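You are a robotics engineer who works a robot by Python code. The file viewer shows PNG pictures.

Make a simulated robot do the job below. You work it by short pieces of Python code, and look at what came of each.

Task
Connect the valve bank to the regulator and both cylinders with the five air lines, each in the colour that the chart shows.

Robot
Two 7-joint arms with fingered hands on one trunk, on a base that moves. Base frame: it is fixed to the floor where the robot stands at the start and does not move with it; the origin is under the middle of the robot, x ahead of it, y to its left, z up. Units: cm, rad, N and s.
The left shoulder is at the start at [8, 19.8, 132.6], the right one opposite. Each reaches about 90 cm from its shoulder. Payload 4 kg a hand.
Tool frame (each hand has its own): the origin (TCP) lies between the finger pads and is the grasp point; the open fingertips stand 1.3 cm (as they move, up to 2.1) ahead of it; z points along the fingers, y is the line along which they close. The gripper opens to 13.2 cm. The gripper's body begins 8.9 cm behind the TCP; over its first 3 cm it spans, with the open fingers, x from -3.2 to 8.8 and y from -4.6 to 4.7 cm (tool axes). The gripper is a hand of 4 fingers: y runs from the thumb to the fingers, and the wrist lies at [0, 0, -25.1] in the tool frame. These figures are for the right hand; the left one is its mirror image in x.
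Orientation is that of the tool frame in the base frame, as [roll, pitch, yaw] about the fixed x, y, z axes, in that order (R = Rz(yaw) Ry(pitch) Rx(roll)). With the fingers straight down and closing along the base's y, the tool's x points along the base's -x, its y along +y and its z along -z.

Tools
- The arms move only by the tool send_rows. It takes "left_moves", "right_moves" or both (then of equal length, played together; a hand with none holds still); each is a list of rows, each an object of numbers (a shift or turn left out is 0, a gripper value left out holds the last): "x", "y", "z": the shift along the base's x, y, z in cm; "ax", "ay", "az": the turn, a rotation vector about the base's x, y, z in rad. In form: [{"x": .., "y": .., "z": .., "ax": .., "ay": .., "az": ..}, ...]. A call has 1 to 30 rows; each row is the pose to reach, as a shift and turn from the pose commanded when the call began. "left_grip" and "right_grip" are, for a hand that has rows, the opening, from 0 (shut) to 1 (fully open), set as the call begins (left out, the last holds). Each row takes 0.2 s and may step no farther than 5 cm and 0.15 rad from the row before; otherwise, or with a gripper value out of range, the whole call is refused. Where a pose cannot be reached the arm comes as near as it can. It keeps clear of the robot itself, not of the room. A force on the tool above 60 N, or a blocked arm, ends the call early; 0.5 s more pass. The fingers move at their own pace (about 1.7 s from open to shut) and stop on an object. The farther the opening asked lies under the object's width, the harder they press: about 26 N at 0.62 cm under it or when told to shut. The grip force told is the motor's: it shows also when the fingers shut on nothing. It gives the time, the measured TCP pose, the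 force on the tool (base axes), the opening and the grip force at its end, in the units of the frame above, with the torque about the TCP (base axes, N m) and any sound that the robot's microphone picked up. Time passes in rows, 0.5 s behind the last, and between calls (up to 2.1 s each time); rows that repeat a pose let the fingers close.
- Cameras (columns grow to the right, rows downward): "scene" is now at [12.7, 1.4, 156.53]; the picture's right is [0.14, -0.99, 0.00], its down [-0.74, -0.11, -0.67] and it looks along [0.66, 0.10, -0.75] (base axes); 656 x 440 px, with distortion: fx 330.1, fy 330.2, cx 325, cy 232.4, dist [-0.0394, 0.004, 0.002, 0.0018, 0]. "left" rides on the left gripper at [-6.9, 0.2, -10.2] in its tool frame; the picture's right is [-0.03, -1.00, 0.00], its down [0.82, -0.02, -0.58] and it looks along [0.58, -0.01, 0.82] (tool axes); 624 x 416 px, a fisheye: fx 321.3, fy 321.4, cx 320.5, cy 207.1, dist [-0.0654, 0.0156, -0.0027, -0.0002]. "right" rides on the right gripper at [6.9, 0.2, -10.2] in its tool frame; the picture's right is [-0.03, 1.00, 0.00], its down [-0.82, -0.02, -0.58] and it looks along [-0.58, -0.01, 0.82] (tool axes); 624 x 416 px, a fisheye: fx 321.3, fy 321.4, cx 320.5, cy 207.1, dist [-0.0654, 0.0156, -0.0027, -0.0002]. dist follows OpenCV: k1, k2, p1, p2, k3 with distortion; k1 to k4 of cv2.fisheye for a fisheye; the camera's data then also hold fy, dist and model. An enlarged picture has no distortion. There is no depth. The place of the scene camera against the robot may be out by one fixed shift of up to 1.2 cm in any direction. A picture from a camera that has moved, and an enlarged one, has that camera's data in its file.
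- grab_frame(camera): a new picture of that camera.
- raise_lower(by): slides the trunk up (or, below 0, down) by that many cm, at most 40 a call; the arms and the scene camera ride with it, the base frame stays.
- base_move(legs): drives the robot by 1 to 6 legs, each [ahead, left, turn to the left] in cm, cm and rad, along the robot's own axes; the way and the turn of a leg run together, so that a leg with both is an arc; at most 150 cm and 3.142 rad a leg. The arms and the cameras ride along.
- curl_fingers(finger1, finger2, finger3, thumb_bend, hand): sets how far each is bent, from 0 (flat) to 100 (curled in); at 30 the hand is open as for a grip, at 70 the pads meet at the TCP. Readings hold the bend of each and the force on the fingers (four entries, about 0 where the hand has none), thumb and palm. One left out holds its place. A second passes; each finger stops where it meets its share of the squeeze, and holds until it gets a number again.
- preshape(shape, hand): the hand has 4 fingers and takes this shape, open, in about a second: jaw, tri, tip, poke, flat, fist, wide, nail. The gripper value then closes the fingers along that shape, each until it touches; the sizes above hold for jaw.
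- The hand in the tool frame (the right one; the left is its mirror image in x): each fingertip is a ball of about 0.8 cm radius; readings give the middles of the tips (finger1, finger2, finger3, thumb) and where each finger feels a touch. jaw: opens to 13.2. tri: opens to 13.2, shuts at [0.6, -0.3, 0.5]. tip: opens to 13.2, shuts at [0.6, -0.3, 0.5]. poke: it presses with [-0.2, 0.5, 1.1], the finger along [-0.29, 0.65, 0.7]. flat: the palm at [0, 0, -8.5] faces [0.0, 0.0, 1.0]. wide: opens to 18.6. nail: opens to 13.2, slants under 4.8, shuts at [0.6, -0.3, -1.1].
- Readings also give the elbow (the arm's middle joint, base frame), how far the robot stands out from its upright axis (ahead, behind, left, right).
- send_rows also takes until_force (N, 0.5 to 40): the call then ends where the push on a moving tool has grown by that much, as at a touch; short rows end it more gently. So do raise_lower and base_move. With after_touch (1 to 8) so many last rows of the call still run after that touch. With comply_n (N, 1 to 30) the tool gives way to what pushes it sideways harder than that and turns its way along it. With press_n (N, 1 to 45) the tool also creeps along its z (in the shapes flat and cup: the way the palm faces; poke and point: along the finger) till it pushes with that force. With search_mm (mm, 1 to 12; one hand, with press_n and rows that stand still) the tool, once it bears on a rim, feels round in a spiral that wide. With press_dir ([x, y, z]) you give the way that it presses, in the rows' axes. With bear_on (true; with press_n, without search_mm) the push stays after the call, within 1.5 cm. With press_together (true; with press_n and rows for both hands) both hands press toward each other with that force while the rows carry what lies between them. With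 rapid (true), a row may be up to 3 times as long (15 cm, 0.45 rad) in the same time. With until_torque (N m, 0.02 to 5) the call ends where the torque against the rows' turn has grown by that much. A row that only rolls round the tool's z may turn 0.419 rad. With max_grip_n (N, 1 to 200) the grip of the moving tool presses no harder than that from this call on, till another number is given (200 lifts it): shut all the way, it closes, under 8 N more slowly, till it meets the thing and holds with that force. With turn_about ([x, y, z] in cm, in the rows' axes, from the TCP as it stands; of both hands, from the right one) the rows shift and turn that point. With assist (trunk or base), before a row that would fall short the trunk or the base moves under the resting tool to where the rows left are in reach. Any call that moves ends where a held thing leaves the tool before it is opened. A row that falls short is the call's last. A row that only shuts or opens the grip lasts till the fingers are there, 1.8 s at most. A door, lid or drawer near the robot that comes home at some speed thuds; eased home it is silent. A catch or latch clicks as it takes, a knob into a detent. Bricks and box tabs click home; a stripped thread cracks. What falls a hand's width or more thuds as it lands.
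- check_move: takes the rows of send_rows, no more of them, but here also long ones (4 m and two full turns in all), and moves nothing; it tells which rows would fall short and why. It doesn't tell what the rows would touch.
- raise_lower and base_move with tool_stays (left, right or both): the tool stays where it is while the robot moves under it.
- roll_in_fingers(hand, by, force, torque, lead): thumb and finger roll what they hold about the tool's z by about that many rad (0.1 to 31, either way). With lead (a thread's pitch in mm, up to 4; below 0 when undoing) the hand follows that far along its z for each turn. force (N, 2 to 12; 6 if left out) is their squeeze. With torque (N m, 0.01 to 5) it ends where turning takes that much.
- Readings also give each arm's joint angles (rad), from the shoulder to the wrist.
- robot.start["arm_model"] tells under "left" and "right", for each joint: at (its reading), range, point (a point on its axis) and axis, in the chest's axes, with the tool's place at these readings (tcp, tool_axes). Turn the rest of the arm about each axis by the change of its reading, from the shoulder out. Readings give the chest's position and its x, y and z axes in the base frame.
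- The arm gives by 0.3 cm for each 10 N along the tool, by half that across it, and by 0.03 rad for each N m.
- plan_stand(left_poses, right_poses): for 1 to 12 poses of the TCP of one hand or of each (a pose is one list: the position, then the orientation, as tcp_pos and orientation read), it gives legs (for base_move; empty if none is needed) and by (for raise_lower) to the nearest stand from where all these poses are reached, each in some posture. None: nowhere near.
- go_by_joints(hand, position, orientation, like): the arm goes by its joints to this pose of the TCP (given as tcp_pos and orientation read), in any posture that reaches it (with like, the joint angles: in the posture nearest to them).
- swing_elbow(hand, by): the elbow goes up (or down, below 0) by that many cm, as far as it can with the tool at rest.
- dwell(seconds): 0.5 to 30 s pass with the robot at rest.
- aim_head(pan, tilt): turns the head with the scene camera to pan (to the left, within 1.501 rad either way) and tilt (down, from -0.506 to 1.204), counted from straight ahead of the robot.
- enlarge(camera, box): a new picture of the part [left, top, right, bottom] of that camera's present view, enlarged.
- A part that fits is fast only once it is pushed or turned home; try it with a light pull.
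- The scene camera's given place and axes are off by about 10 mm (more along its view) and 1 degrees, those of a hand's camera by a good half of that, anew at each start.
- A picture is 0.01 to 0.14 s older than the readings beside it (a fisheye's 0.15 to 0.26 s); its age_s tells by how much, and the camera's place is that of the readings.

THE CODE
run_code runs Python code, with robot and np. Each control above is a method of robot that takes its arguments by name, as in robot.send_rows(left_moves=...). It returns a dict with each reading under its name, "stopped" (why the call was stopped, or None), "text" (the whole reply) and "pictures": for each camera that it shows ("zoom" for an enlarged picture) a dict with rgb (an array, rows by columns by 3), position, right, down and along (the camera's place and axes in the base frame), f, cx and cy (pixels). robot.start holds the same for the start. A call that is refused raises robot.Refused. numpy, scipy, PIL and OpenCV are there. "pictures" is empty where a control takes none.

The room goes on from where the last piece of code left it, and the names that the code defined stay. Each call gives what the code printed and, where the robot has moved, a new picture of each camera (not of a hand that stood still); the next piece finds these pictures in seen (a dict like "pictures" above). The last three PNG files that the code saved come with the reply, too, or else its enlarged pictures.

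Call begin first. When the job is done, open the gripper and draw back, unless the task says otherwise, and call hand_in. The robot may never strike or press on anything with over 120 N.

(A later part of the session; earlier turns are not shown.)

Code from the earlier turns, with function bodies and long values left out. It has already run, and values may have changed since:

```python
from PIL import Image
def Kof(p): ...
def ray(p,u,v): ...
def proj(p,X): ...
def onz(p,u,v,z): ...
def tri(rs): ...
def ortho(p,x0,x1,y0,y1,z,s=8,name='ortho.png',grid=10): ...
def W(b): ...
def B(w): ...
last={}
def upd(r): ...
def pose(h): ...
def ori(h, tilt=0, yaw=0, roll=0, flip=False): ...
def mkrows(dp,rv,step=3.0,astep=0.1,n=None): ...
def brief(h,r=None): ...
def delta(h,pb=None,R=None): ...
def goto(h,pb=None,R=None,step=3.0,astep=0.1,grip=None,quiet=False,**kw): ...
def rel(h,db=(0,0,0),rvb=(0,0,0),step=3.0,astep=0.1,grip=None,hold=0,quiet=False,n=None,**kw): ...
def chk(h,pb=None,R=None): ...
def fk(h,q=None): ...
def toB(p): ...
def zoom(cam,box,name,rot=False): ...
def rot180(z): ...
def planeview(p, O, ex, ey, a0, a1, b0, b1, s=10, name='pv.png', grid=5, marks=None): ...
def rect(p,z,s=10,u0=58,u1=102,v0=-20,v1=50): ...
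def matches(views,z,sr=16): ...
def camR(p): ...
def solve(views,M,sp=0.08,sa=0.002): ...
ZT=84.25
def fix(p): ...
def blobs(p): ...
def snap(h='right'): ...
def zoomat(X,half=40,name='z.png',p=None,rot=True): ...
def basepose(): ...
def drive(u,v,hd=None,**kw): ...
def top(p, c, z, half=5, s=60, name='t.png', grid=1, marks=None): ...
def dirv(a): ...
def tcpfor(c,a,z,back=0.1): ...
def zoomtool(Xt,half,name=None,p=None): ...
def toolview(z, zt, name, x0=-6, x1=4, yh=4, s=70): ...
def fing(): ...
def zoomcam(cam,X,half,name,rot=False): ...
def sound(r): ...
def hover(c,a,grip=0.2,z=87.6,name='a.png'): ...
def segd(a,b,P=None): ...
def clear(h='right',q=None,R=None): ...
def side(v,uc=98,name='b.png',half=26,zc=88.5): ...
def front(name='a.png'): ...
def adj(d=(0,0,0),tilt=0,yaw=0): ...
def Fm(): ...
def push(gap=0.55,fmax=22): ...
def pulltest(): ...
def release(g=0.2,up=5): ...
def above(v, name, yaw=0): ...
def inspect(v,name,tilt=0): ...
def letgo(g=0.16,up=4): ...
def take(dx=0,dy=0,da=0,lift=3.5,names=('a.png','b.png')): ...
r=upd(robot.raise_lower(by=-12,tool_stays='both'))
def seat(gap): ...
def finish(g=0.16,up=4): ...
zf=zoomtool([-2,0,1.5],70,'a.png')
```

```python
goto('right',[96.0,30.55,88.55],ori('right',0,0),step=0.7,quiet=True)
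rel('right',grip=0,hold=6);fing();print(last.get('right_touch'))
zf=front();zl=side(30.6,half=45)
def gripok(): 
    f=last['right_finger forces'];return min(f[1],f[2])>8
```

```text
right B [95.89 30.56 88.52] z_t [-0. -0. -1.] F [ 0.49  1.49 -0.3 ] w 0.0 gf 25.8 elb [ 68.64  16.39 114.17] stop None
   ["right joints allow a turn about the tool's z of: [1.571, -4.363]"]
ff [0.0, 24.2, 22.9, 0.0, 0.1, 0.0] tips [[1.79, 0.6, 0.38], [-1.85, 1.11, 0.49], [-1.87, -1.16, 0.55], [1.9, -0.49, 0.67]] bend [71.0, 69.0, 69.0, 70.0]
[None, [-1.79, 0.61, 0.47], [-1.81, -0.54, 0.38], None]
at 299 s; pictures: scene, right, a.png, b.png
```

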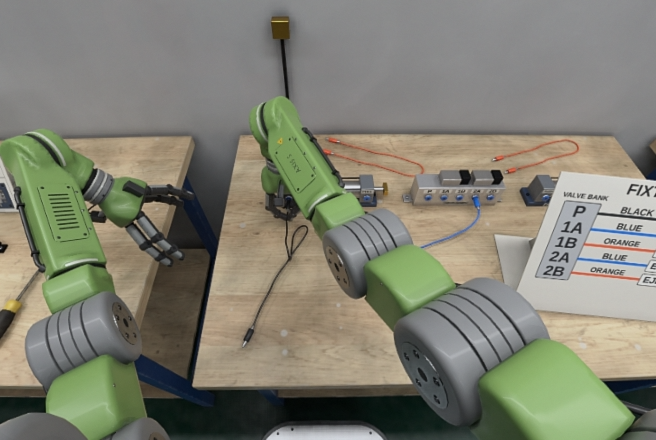

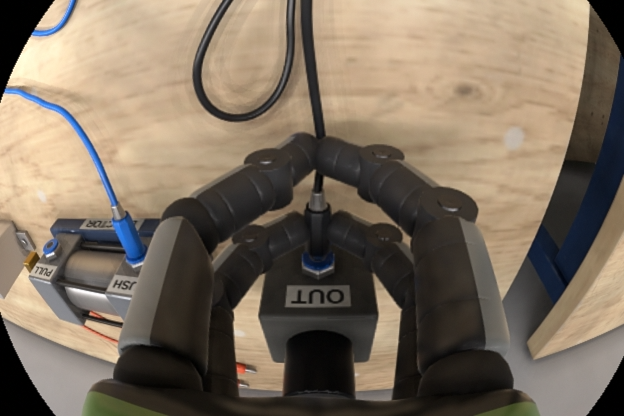

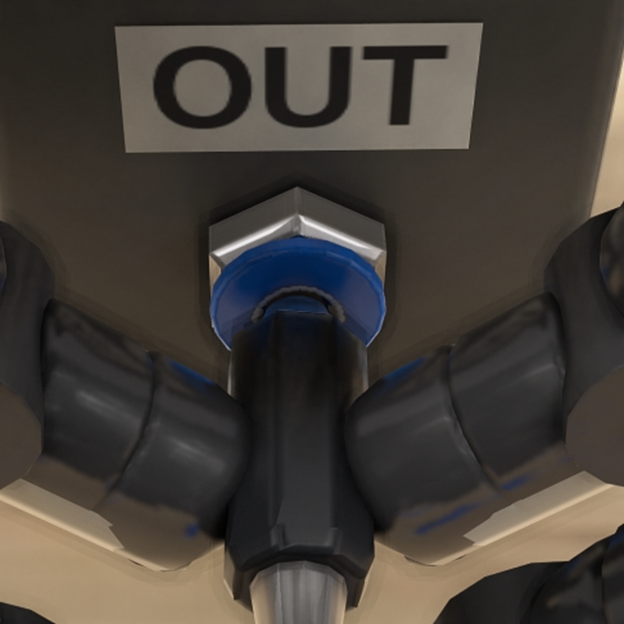

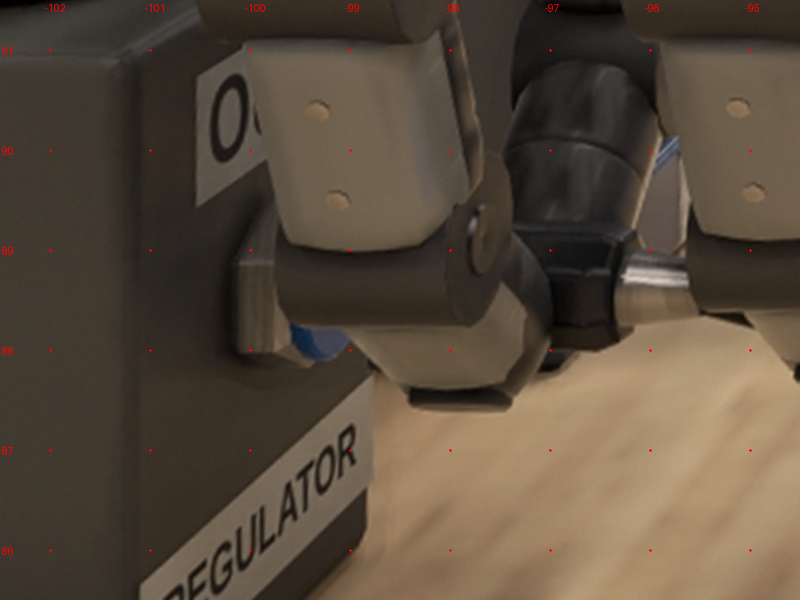

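```python
def home(fmax=21,n=12):
    u0=B(last['right_tcp_pos'])[0]
    for i in range(n):
        r=rel('right',(0.25,0,0),hold=3,quiet=True)
        F=Fm();t=B(last['right_tcp_pos']);print(t,'went %.2f'%(t[0]-u0),F,sound(r),last['right_finger forces'][1:3])
        if r['stopped'] or F[0]<-fmax or not gripok() or t[0]-u0>1.2: break
    return F[0]<-fmax and gripok()
ok=home();print(ok)
if ok:
    finish(g=0.18)
zf=zoomat([98.6,30.55,88.2],55,'a.png');zl=side(30.6,half=45)
```

```text
[95.91 30.55 88.51] went 0.02 [-3.49  0.25 -0.11] [] [24.2, 23.0]
[96.02 30.57 88.52] went 0.13 [-9.31 -0.07  0.41] [] [23.9, 23.3]
[96.42 30.51 88.45] went 0.53 [-13.48  -0.79   1.26] [] [24.1, 23.9]
[96.49 30.58 88.49] went 0.60 [-13.39  -0.63   2.37] [] [24.0, 24.2]
[96.53 30.6  88.47] went 0.64 [-18.11  -1.36   2.85] [] [23.9, 25.1]
[96.7  30.54 88.37] went 0.81 [-24.82  -2.57   3.82] [] [24.3, 26.5]
True
eased [-0.07  1.37 -0.02]
pull [96.48 30.44 88.55] [ 4.53  1.93 -0.1 ]
home [96.6  30.41 88.44] [-19.89  -0.77   2.46]
eased [-0.64  1.77  0.01]
ff [0.0, 0.1, 0.0, 0.1, 0.1, 0.0] tips [[1.74, 1.96, 0.46], [-1.73, 2.01, 0.49], [-1.81, -1.99, 0.54], [1.83, -2.05, 0.46]] bend [63.0, 63.0, 63.0, 63.0]
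right B [96.5  30.59 92.58] z_t [-0. -0. -1.] F [ 0.11 -0.08 -0.4 ] w 2.37 gf 0.2 elb [ 69.07  16.62 115.49] stop None
   ["right joints allow a turn about the tool's z of: [1.745, -4.363]"]
at 316 s; pictures: scene, right, a.png, b.png
```

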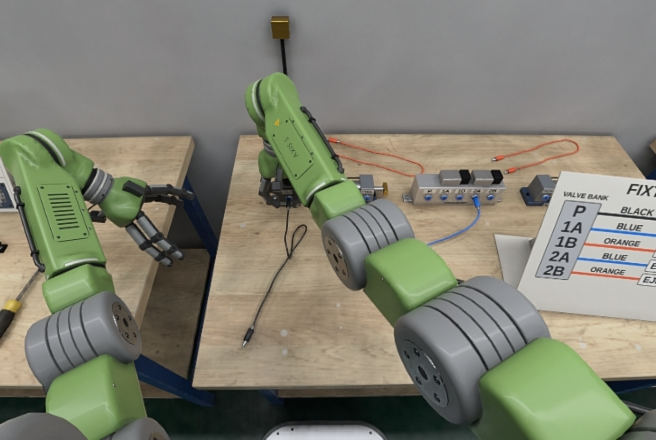

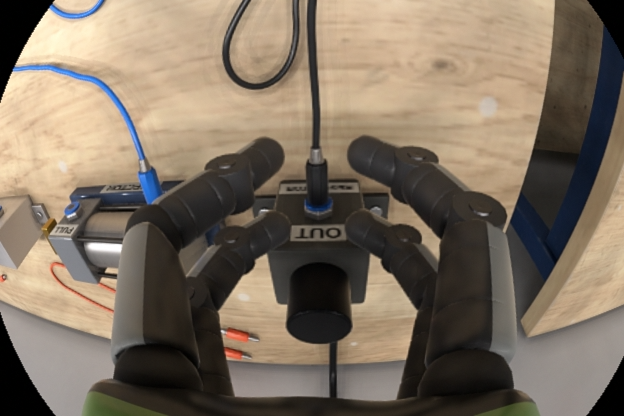

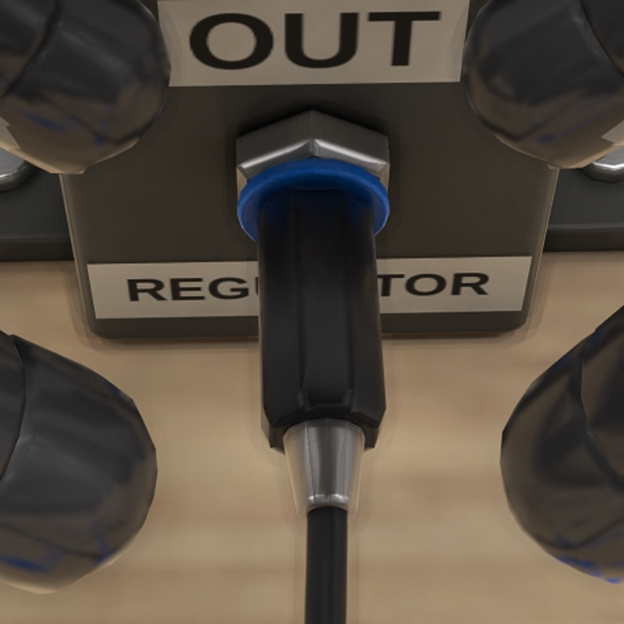

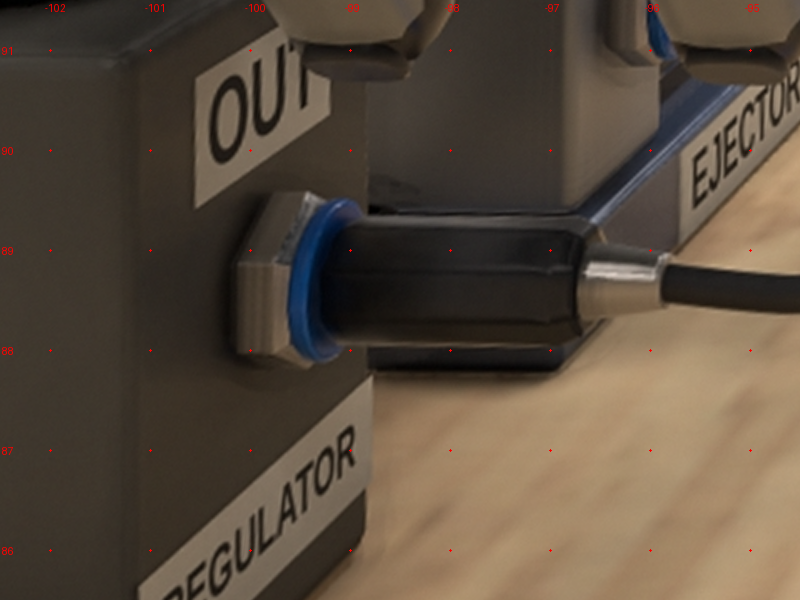

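```python
goto('right',[88,31,96],ori('right',0,0),step=2,grip=0.5,quiet=True)
r=upd(robot.raise_lower(by=13,tool_stays='both'));brief('right',r)
goto('right',[82,30,96],ori('right',0,80),astep=0.14,quiet=True)
upd(robot.dwell(seconds=0.5))
p=snap();top(p,[82,31],ZT+.3,half=19,s=20,name='a.png',grid=5)
goto('right',[72,35,93],ori('right',0,165),astep=0.14,grip=0.3)
upd(robot.dwell(seconds=0.5))
p=snap();z=zoomat([67,37,ZT+.6],110,None,p);top(z,[67,37],ZT+.6,half=6,s=55,name='b.png')
```

```text
right B [88.07 30.71 95.84] z_t [ 0. -0. -1.] F [ 0.14 -0.28  0.7 ] w 6.59 gf 0.0 elb [ 63.03  15.63 110.43] stop None
   ['right hand out of reach, approached as far as the arm can: row 1']
right B [72.04 34.95 92.98] z_t [-0.01 -0.   -1.  ] F [-0.11  0.08  0.6 ] w 3.82 gf 0.1 elb [ 51.35  12.96 112.02] stop None
   ["right joints allow a turn about the tool's z of: [4.712, -1.745]"]
at 327 s; pictures: scene, right, a.png, b.png
```

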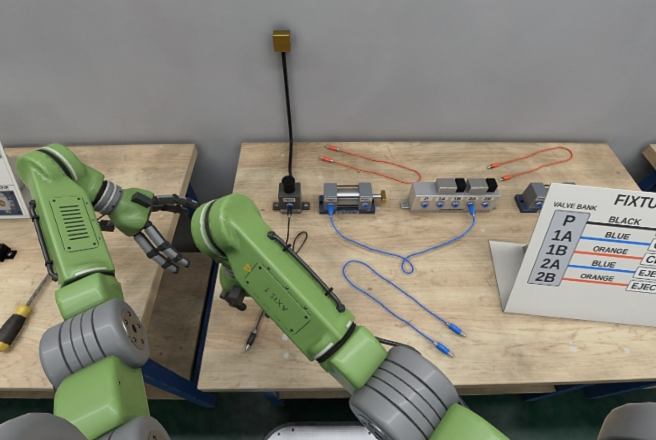

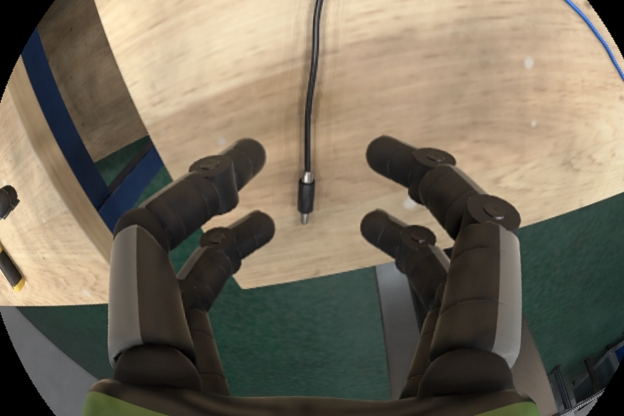

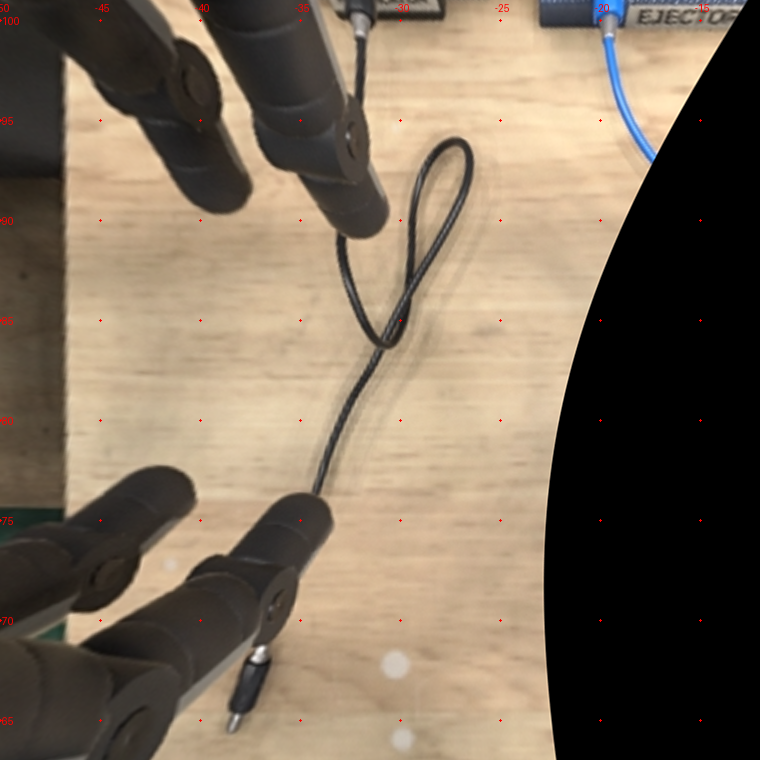

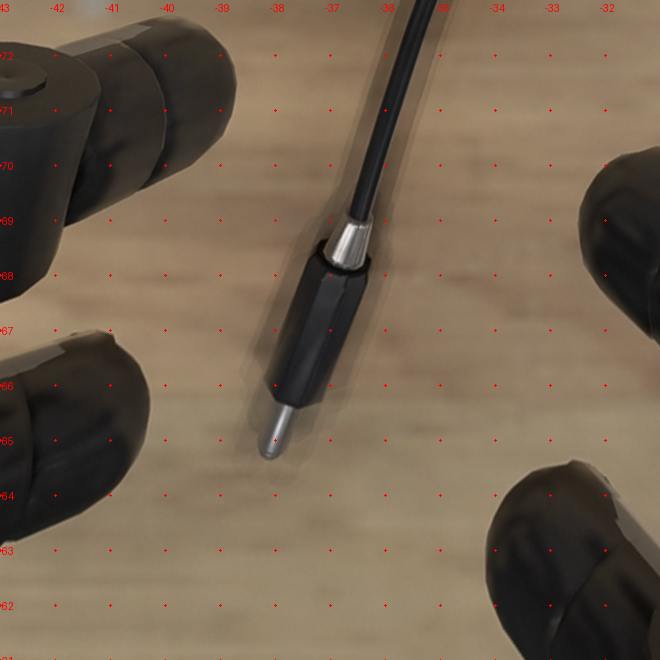

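```python
hover([67.1,37.2],158.5,grip=0.18)
```

```text
right B [68.98 36.73 87.73] z_t [ 0.  0. -1.] F [-0.1  -0.01 -0.3 ] w 2.41 gf 0.1 elb [ 49.38  12.9  108.5 ] stop None
at 329 s; pictures: scene, right, a.png
```

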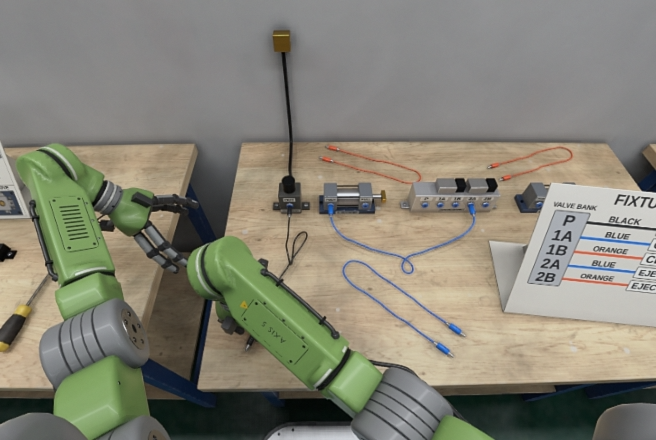

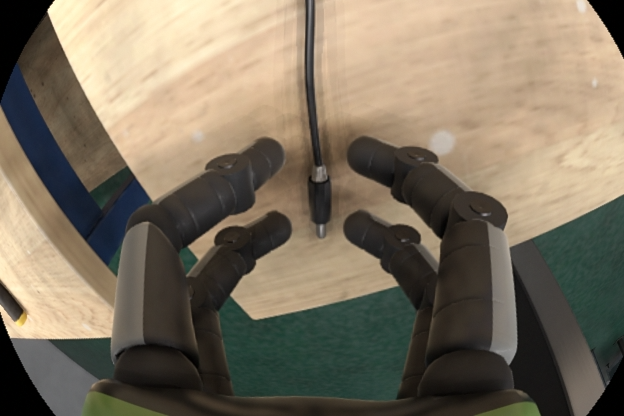

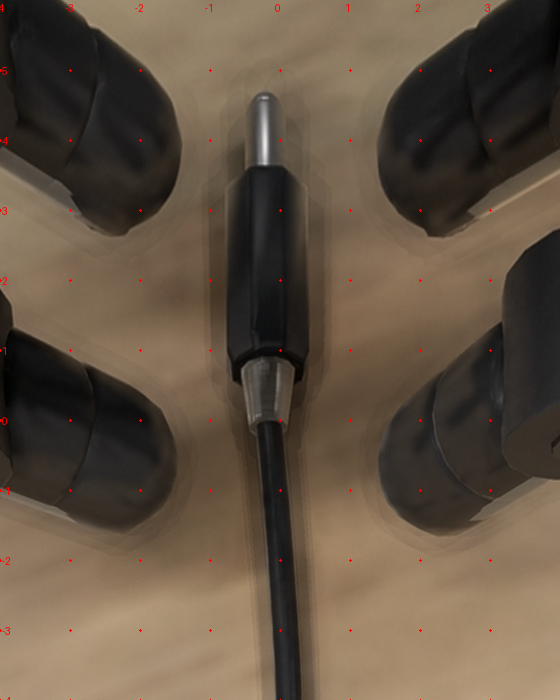

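```python
zz=take(dx=0,dy=0.17,da=2.5,lift=5)
if last['right_gripper_force']>18:
    goto('right',[70,30,97],ori('right',0,160),step=2,quiet=True)
    goto('right',[74,12,98],ori('right',0,200),step=2,astep=0.12);fing()
```

```text
touch [68.8  36.55 85.39] True
gf 5.0
ff [0.0, 8.7, 9.3, 0.0, 0.2, 0.1] tips [[1.82, 0.47, 0.37], [-1.76, 0.99, 0.42], [-1.78, -0.78, 0.42], [1.73, -0.82, 0.73]] bend [72.0, 70.0, 71.0, 70.0]
touch [68.94 36.56 85.58] True
gf 25.7
ff [0.0, 22.0, 23.2, 0.0, 0.2, 0.1] tips [[1.79, 0.43, 0.36], [-1.77, 0.9, 0.37], [-1.81, -0.73, 0.41], [1.9, -0.36, 0.43]] bend [72.0, 70.0, 71.0, 70.0]
right B [69.02 36.34 90.43] z_t [-0.  0. -1.] F [1.39 0.2  0.3 ] w 0.0 gf 26.1 elb [ 49.53  12.76 109.82] stop None
ff [0.0, 20.4, 21.5, 0.0, 0.0, 0.0] tips [[1.79, 0.43, 0.36], [-1.91, 0.86, 0.46], [-1.81, -0.79, 0.38], [1.9, -0.36, 0.43]] bend [72.0, 70.0, 70.0, 70.0]
right B [73.99 11.94 97.96] z_t [ 0. -0. -1.] F [ 0.33 -0.15 -0.3 ] w 0.0 gf 26.1 elb [ 46.22   3.69 111.58] stop None
   ["right joints allow a turn about the tool's z of: [5.934, 0.0]"]
ff [0.1, 20.5, 21.1, 0.0, 0.0, 0.0] tips [[1.79, 0.43, 0.36], [-1.91, 0.86, 0.46], [-1.81, -0.79, 0.38], [1.9, -0.36, 0.43]] bend [72.0, 70.0, 70.0, 70.0]
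at 348 s; pictures: scene, right, a.png, b.png
```

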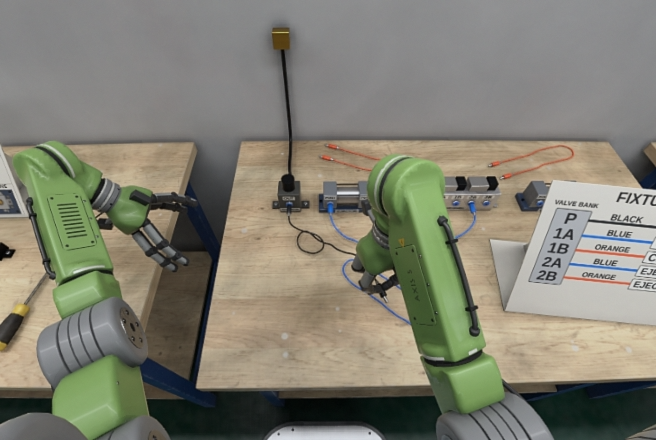

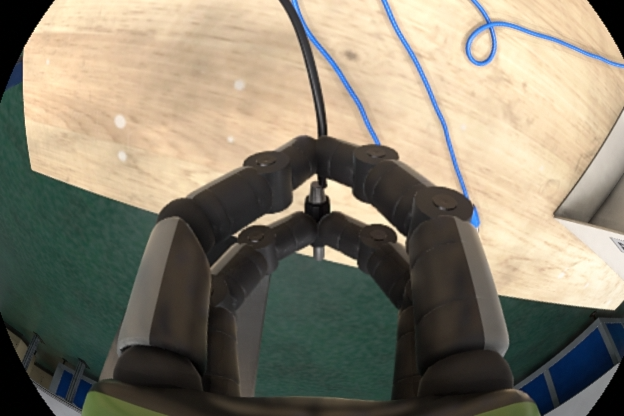

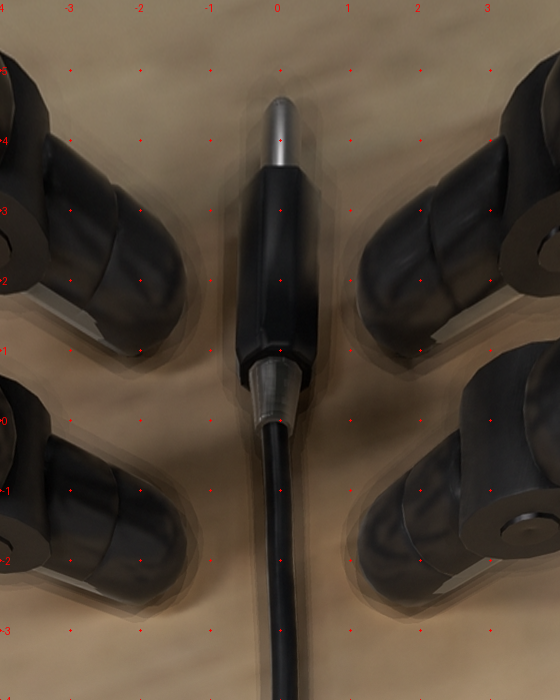

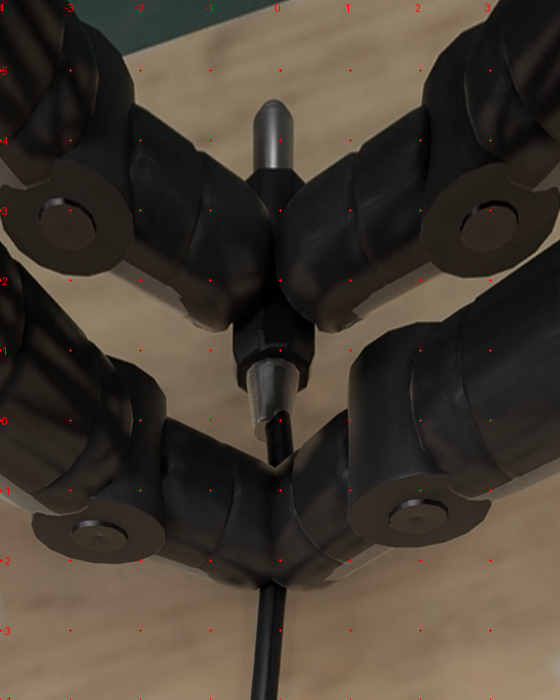

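```python
robot.enlarge(camera='scene',box=[270,195,390,285])
zl=zoomcam('left',[88,24,88],110,'b.png',True)
Image.fromarray(robot.enlarge(camera='scene',box=[270,195,390,285])['pictures']['zoom']['rgb']).save('a.png')
```

```text
at 348 s; pictures: b.png, a.png
```

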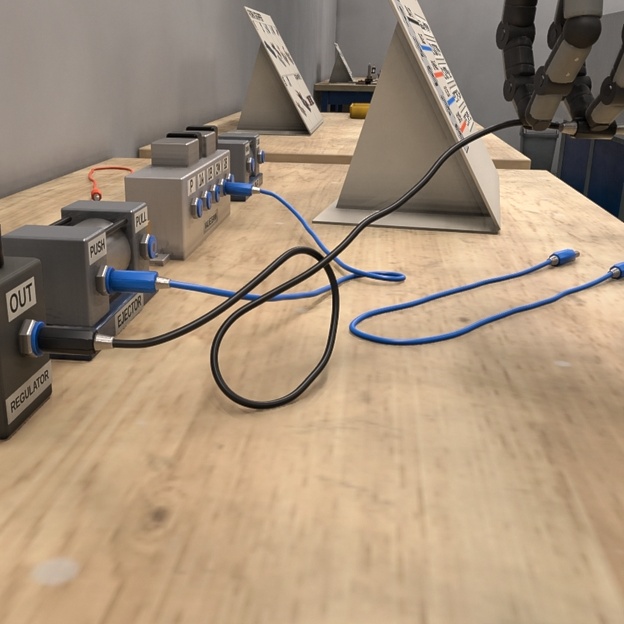

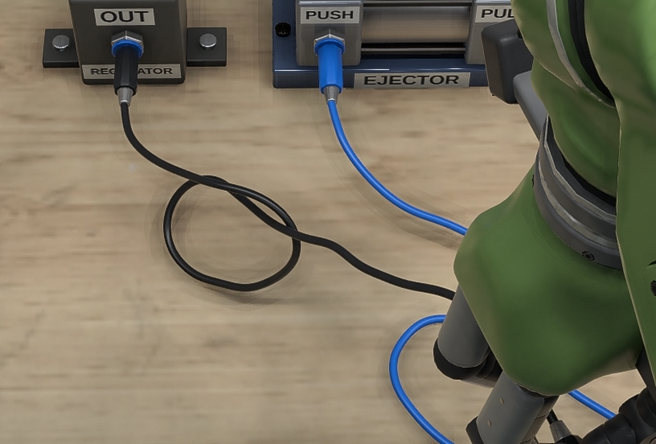

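```python
Image.fromarray(robot.enlarge(camera='scene',box=[292,218,334,252])['pictures']['zoom']['rgb']).save('a.png')
o,d=ray(zl,280,290);X=o+d*38
zl2=zoomcam('left',X,32,'b.png',True)
```

```text
at 348 s; pictures: a.png, b.png
```

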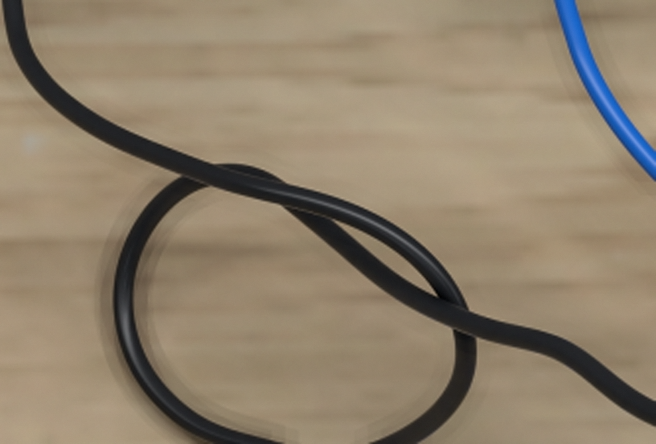

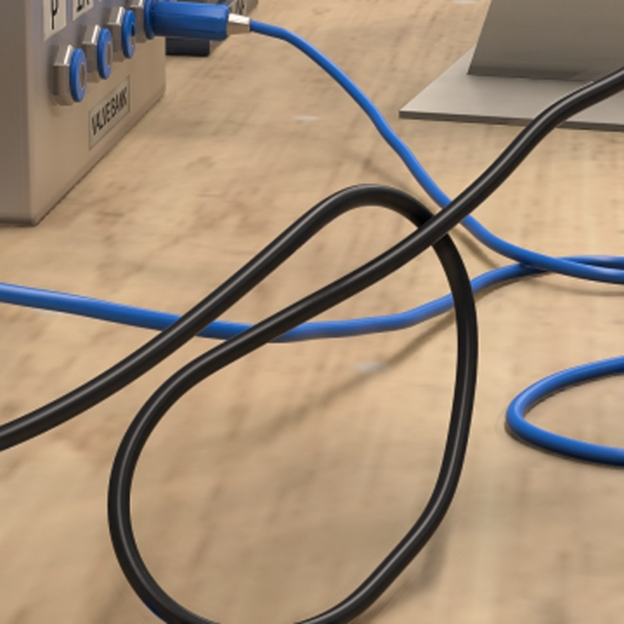

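```python
goto('right',[68,27,97],ori('right',0,215),step=2,astep=0.1)
chk('right',[68,27,86],ori('right',0,238))
goto('right',[68,27,88],ori('right',0,238),step=2,astep=0.1)
```

```text
right B [68.02 27.06 97.19] z_t [-0. -0. -1.] F [ 0.75 -0.29 -0.4 ] w 0.0 gf 25.6 elb [ 46.8    7.61 111.6 ] stop None
   ["right joints allow a turn about the tool's z of: [5.585, -0.349]"]
every row is in reach
right fingertips at the last pose, as now bent (base frame): [[72.6, 17.9, 85.5], [70.6, 14.9, 85.5], [69.4, 15.9, 85.5], [72.1, 18.5, 85.5]]
right B [67.93 27.05 87.9 ] z_t [-0.  0. -1.] F [-0.71  0.7  -0.4 ] w 0.0 gf 25.7 elb [ 45.53   6.52 106.34] stop None
   ["right joints allow a turn about the tool's z of: [6.109, -0.349]"]
at 352 s; pictures: scene, right
```

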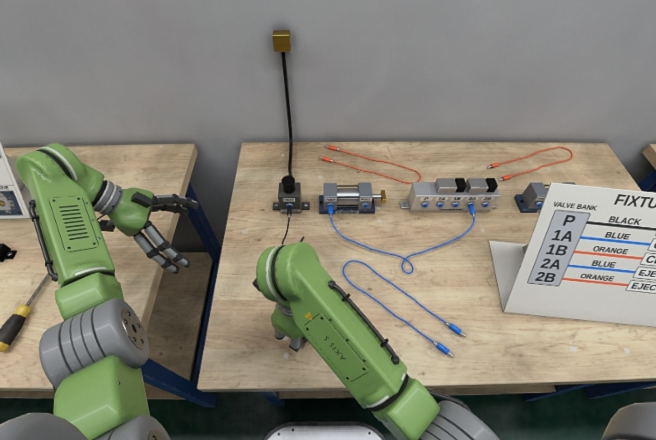

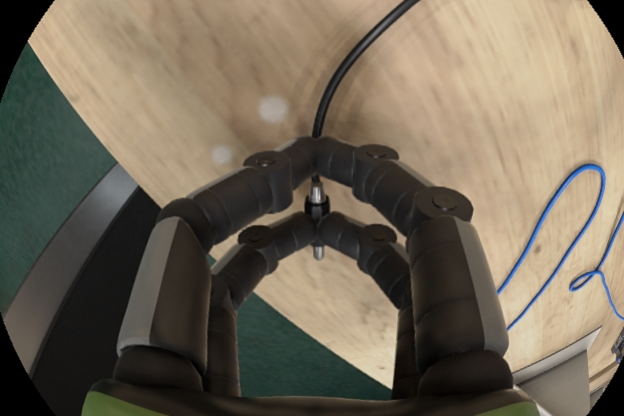

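```python
goto('right',[72,20,87.2],ori('right',0,240),step=1.5,astep=0.1)
r=upd(robot.send_rows(right_moves=mkrows(np.array([0,0,-1.8]),np.zeros(3),n=8),until_force=3));print('touch',B(last['right_tcp_pos']),bool(r['stopped']))
rel('right',grip=0.22,hold=5,quiet=True)
rel('right',(0,0,8),step=2)
goto('right',[78,24,96],ori('right',0,100),step=2,astep=0.14,grip=0.7)
upd(robot.dwell(seconds=0.5))
p=snap();top(p,[80,26],ZT+.3,half=19,s=20,name='a.png',grid=5)
```

```text
right B [72.04 19.76 87.19] z_t [-0.  0. -1.] F [0.  0.  0.2] w 0.0 gf 26.1 elb [ 45.52   4.89 106.41] stop None
   ["right joints allow a turn about the tool's z of: [6.283, -0.175]"]
touch [72.02 19.71 85.99] True
right B [71.9  19.84 92.8 ] z_t [ 0.01  0.   -1.  ] F [-0.27 -0.24 -0.1 ] w 3.08 gf 0.0 elb [ 45.46   4.83 111.61] stop None
   ['right hand out of reach, approached as far as the arm can: row 4 (row 4: joint 3, 7 at its end (1 is at the shoulder); short by 1.2 cm and 0.0 rad)', "right joints allow a turn about the tool's z of: [6.283, 0.0]"]
right B [78.2  24.16 95.88] z_t [-0. -0. -1.] F [-0.79 -0.12 -0.2 ] w 9.02 gf 0.1 elb [ 53.35   9.48 109.99] stop None
   ["right joints allow a turn about the tool's z of: [3.84, -2.443]"]
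at 363 s; pictures: scene, right, a.png
```

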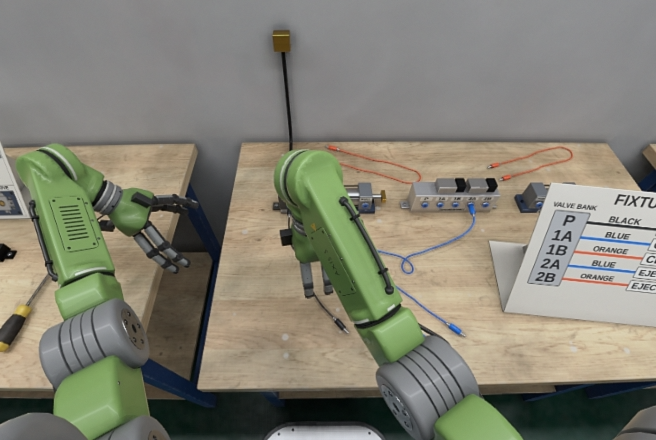

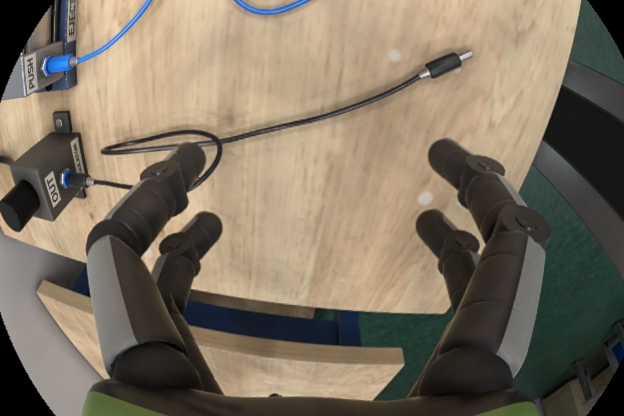

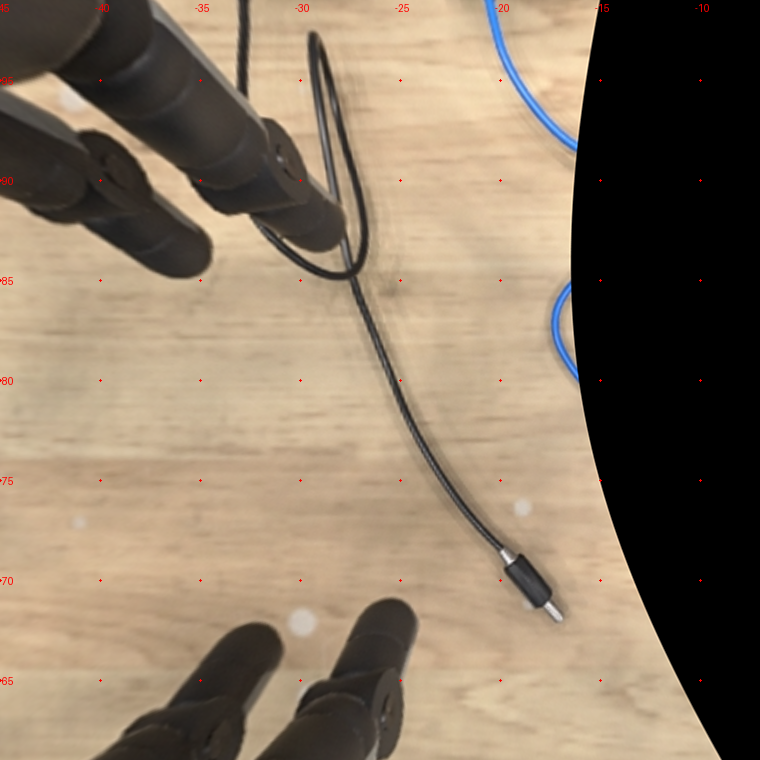

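```python
goto('right',[76,12,95],ori('right',0,0),step=2,astep=0.14,grip=0.25,quiet=True)
drive(33,35,tool_stays='both');brief('left');brief('right')
goto('right',[75,20,93],ori('right',0,-80),astep=0.14,quiet=True)
goto('right',[73,21,91],ori('right',0,-138),astep=0.14)
upd(robot.dwell(seconds=0.5))
p=snap();z=zoomat([70,18.5,ZT+.6],110,None,p);top(z,[70,18.5],ZT+.6,half=5,s=60,name='b.png')
```

```text
base (array([33.08, 35.02]), -0.0040000000000000036) None
left B [86.09 51.91 96.01] z_t [ 0.05 -0.57 -0.82] F [0.65 0.4  0.7 ] w 13.23 gf 0.1 elb [ 56.23  58.92 107.8 ] stop None
right B [76.04 11.87 95.07] z_t [ 0. -0. -1.] F [-0.51  0.03  0.3 ] w 3.31 gf 0.2 elb [ 47.23  14.56 109.  ] stop None
right B [72.97 20.88 91.07] z_t [ 0.  0. -1.] F [ 0.13 -0.18  0.3 ] w 3.31 gf 0.0 elb [ 44.53  15.83 104.63] stop None
   ["right joints allow a turn about the tool's z of: [0.0, -6.283]"]
at 375 s; pictures: scene, right, b.png
```

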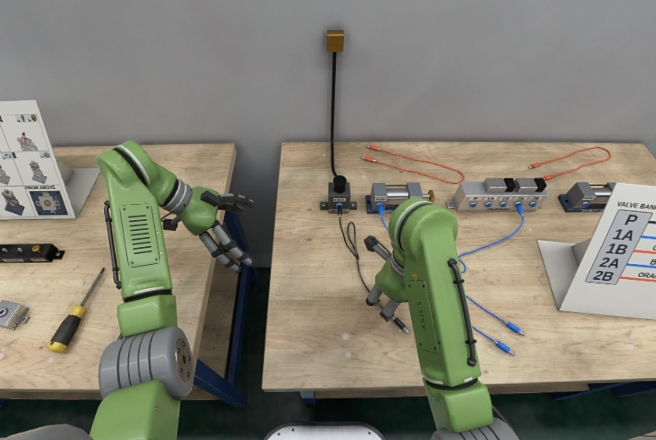

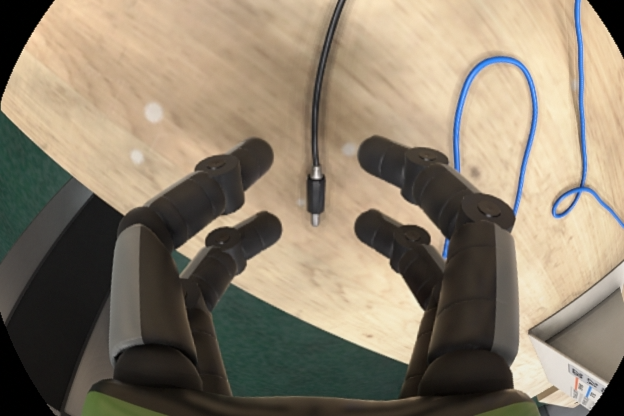

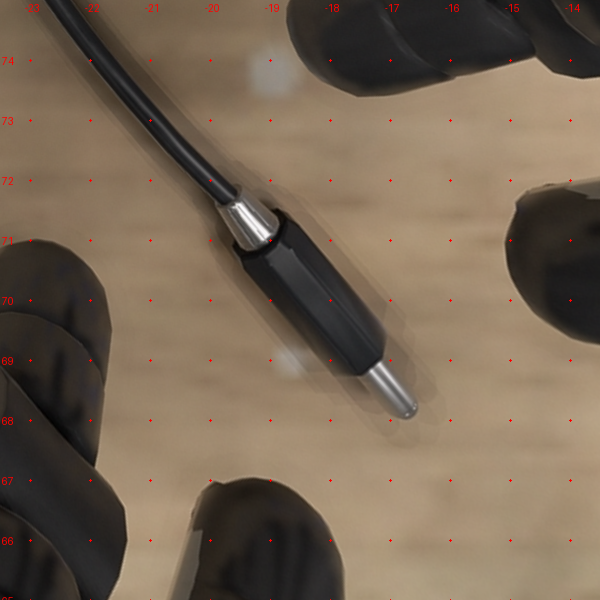

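```python
def plugfrom(ce,tip):
    ce,tip=np.array(ce),np.array(tip);d=(tip-ce)/np.linalg.norm(tip-ce);return tip-2.6*d,np.degrees(np.arctan2(d[1],d[0]))
c,a=plugfrom([71.65,19.65],[68.1,16.62]);print(c,a)
hover(c,a,grip=0.18,name='c.png')
zz=take(lift=5)
```

```text
[70.08 18.31] -139.5185429714666
right B [71.57 19.65 87.34] z_t [ 0. -0. -1.] F [ 0.15  0.33 -0.2 ] w 2.33 gf 0.0 elb [ 42.99  15.44 102.05] stop None
touch [71.47 19.8  85.38] True
gf 4.8
ff [0.0, 5.5, 6.1, 0.0, 0.1, 0.0] tips [[1.74, 0.59, 0.65], [-1.8, 1.11, 0.5], [-1.81, -1.0, 0.57], [1.81, -0.34, 0.63]] bend [71.0, 68.0, 69.0, 70.0]
touch [71.6  19.77 85.46] True
gf 20.7
ff [0.0, 17.3, 17.2, 0.0, 0.1, 0.0] tips [[1.77, 0.36, 0.5], [-1.76, 0.69, 0.45], [-1.8, -0.95, 0.36], [1.79, -0.37, 0.52]] bend [71.0, 71.0, 70.0, 70.0]
right B [71.55 19.81 90.39] z_t [ 0. -0. -1.] F [-0.93 -1.25 -0.7 ] w 0.0 gf 25.6 elb [ 42.97  15.69 104.24] stop None
ff [0.0, 20.0, 20.0, 0.1, 0.0, 0.1] tips [[1.77, 0.36, 0.5], [-1.83, 0.56, 0.35], [-1.8, -0.95, 0.36], [1.79, -0.37, 0.52]] bend [72.0, 71.0, 70.0, 70.0]
at 390 s; pictures: scene, right, c.png, a.png, b.png
```

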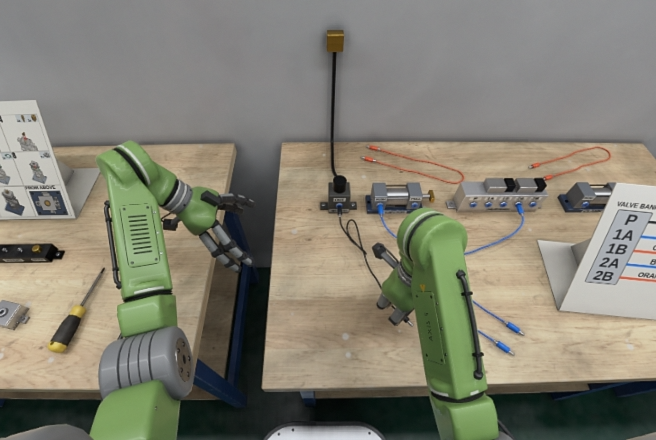

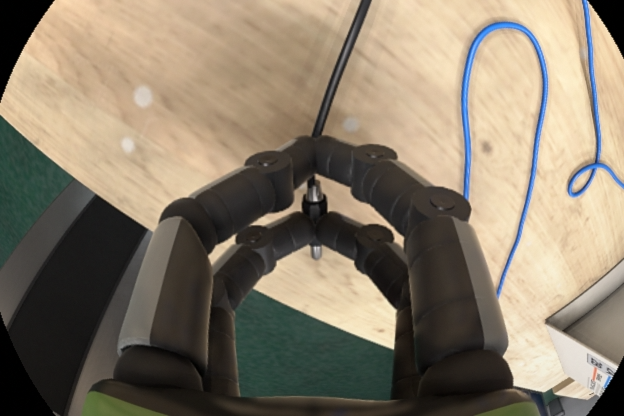

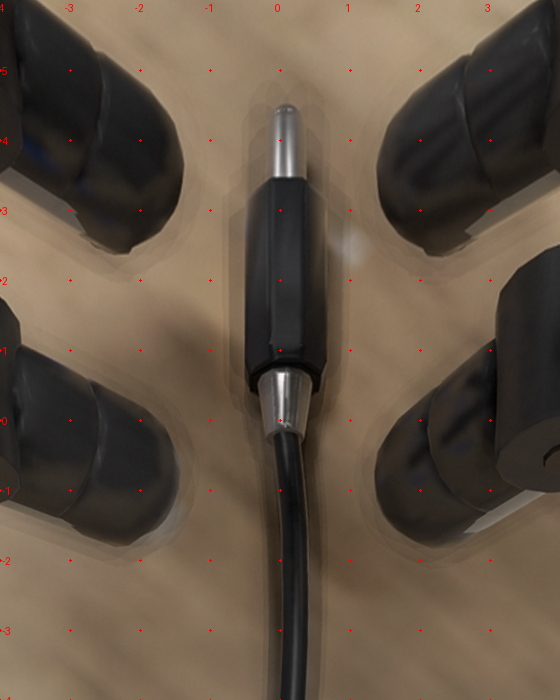

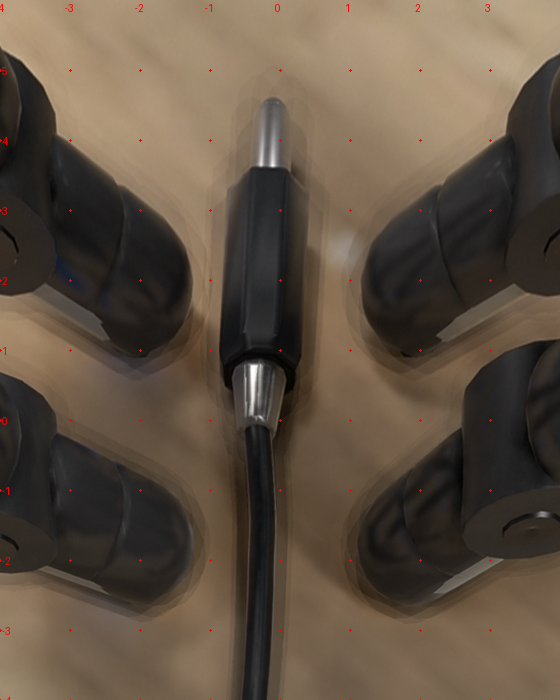

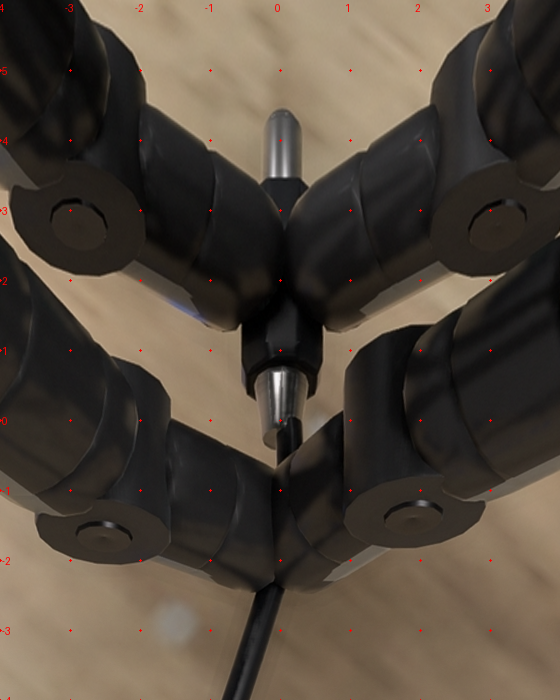

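```python
goto('right',[74,8,96],ori('right',0,-90),step=2,astep=0.1,quiet=True)
goto('right',[86,-3,95],ori('right',0,0),step=2,astep=0.1);fing()
goto('right',[92,-4.5,90],ori('right',0,0),step=1.5,quiet=True)
goto('right',[94,-4.5,89.4],ori('right',0,0),step=1);print(clear())
upd(robot.dwell(seconds=0.5))
zf=front();print(zf['tcp']);zl=side(-4.5,half=28)
```

```text
right B [85.7  -3.3  94.74] z_t [ 0.    0.01 -1.  ] F [ 0.13 -0.18 -0.9 ] w 0.0 gf 25.8 elb [ 57.41   8.36 115.29] stop None
   ["right joints allow a turn about the tool's z of: [2.967, -3.316]"]
ff [0.0, 20.2, 20.1, 0.0, 0.0, 0.1] tips [[1.77, 0.36, 0.5], [-1.83, 0.56, 0.35], [-1.8, -0.95, 0.36], [1.93, -0.38, 0.47]] bend [72.0, 71.0, 70.0, 70.0]
right B [94.28 -4.49 89.49] z_t [ 0.  0. -1.] F [ 0.34 -0.96  0.  ] w 0.0 gf 26.0 elb [ 65.1    6.07 115.67] stop None
   ["right joints allow a turn about the tool's z of: [2.618, -3.491]"]
{'l2': np.float64(27.0), 'elb': np.float64(19.3), 'fore': np.float64(13.0), 'wrist': np.float64(11.6), 'hand': np.float64(11.8), 'cam': np.float64(13.5)}
[94.09 -4.51 89.53]
at 399 s; pictures: scene, right, a.png, b.png
```

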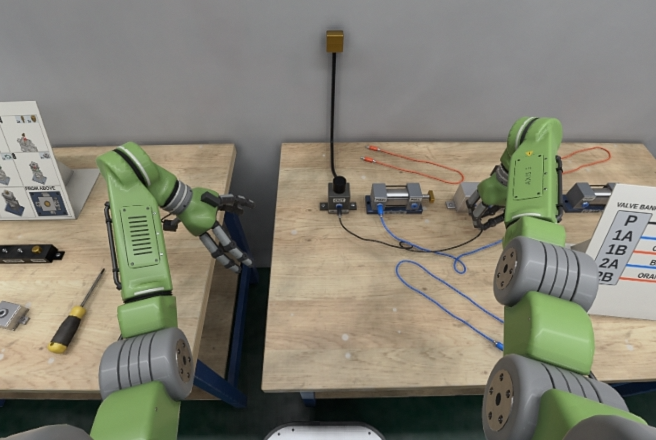

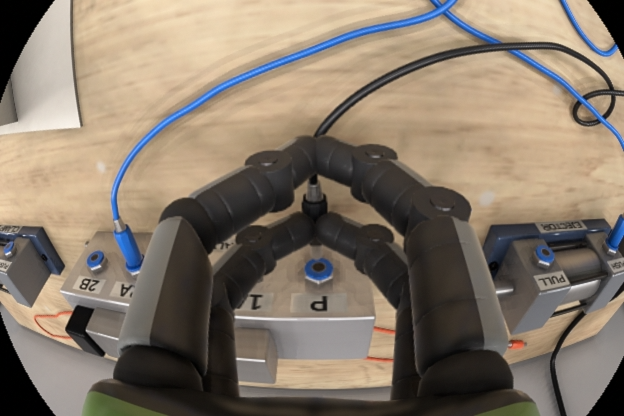

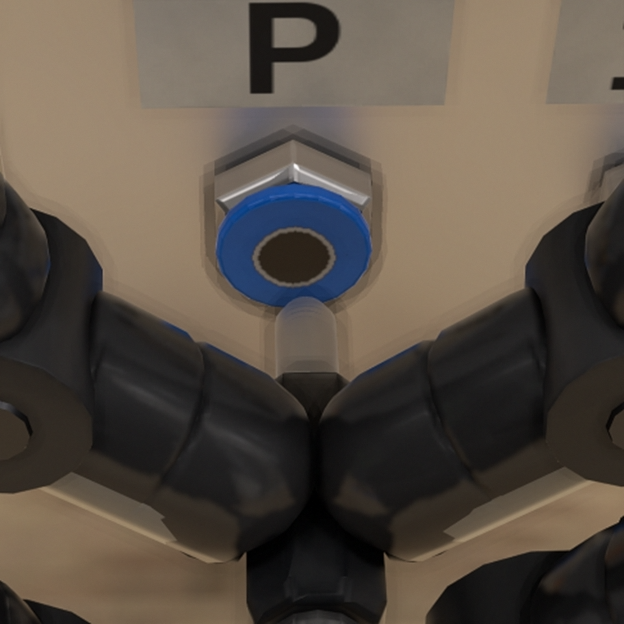

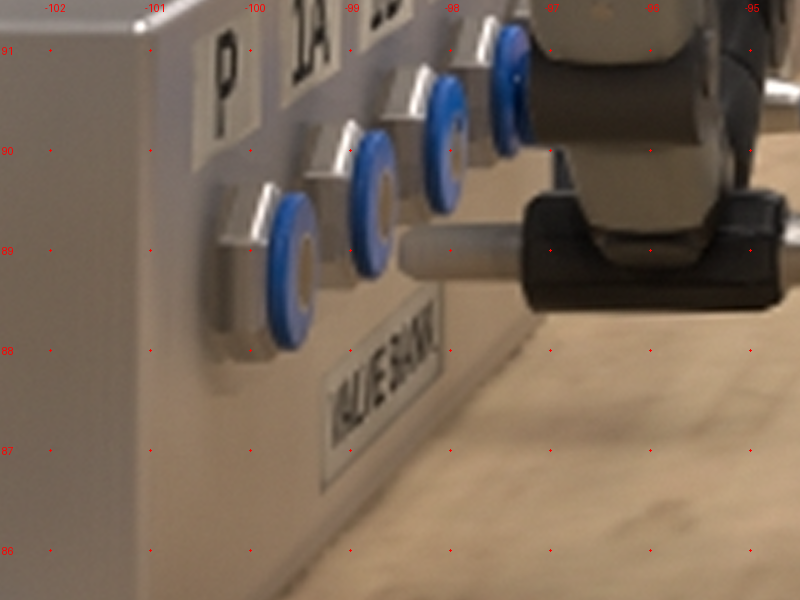

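```python
def start_in(gap=0.55,f=6.0):
    u0=B(last['right_tcp_pos'])[0]
    if gap>0.2: rel('right',(gap-0.15,0,0),hold=2,quiet=True)
    for i in range(8):
        r=rel('right',(0.25,0,0),hold=3,quiet=True)
        F=Fm();t=B(last['right_tcp_pos']);print(t,'went %.2f'%(t[0]-u0),F,last['right_finger forces'][1:3])
        if r['stopped'] or F[0]<-f or t[0]-u0>gap+1.2: break
    return t[0]-u0>gap+0.55
def regrip(dz=-0.7,g=0.15,du=0.15):
    F=Fm();rel('right',(F[0]/22.+0.05,0,0),hold=2,quiet=True)
    rel('right',grip=g,hold=4,quiet=True)
    rel('right',(du,0,dz),step=0.4,hold=1,quiet=True)
    rel('right',grip=0,hold=6);fing();print(last.get('right_touch'))
adj((0.4,0.11,-0.2))
zf=front();zl=side(-4.4,half=28)
ok=start_in(0.55);print(ok)
zl=side(-4.4,half=28,name='c.png')
```

```text
right B [94.6  -4.35 89.27] z_t [-0. -0. -1.] F [-0.84  0.89 -0.6 ] w 0.0 gf 26.4 elb [ 65.67   6.17 115.76] stop None
[95.17 -4.39 89.01] went 0.57 [-0.03 -0.02 -0.04] [20.1, 20.0]
[95.31 -4.4  89.3 ] went 0.70 [-1.48  0.56  1.06] [20.0, 20.7]
[95.5  -4.44 89.24] went 0.90 [-3.52  0.51  1.13] [20.8, 20.1]
[95.89 -4.31 89.3 ] went 1.29 [-3.6  -0.9   1.11] [20.0, 20.8]
[95.91 -4.44 89.35] went 1.31 [-7.42 -1.1   1.17] [19.9, 21.0]
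True
at 406 s; pictures: scene, right, a.png, b.png, c.png
```

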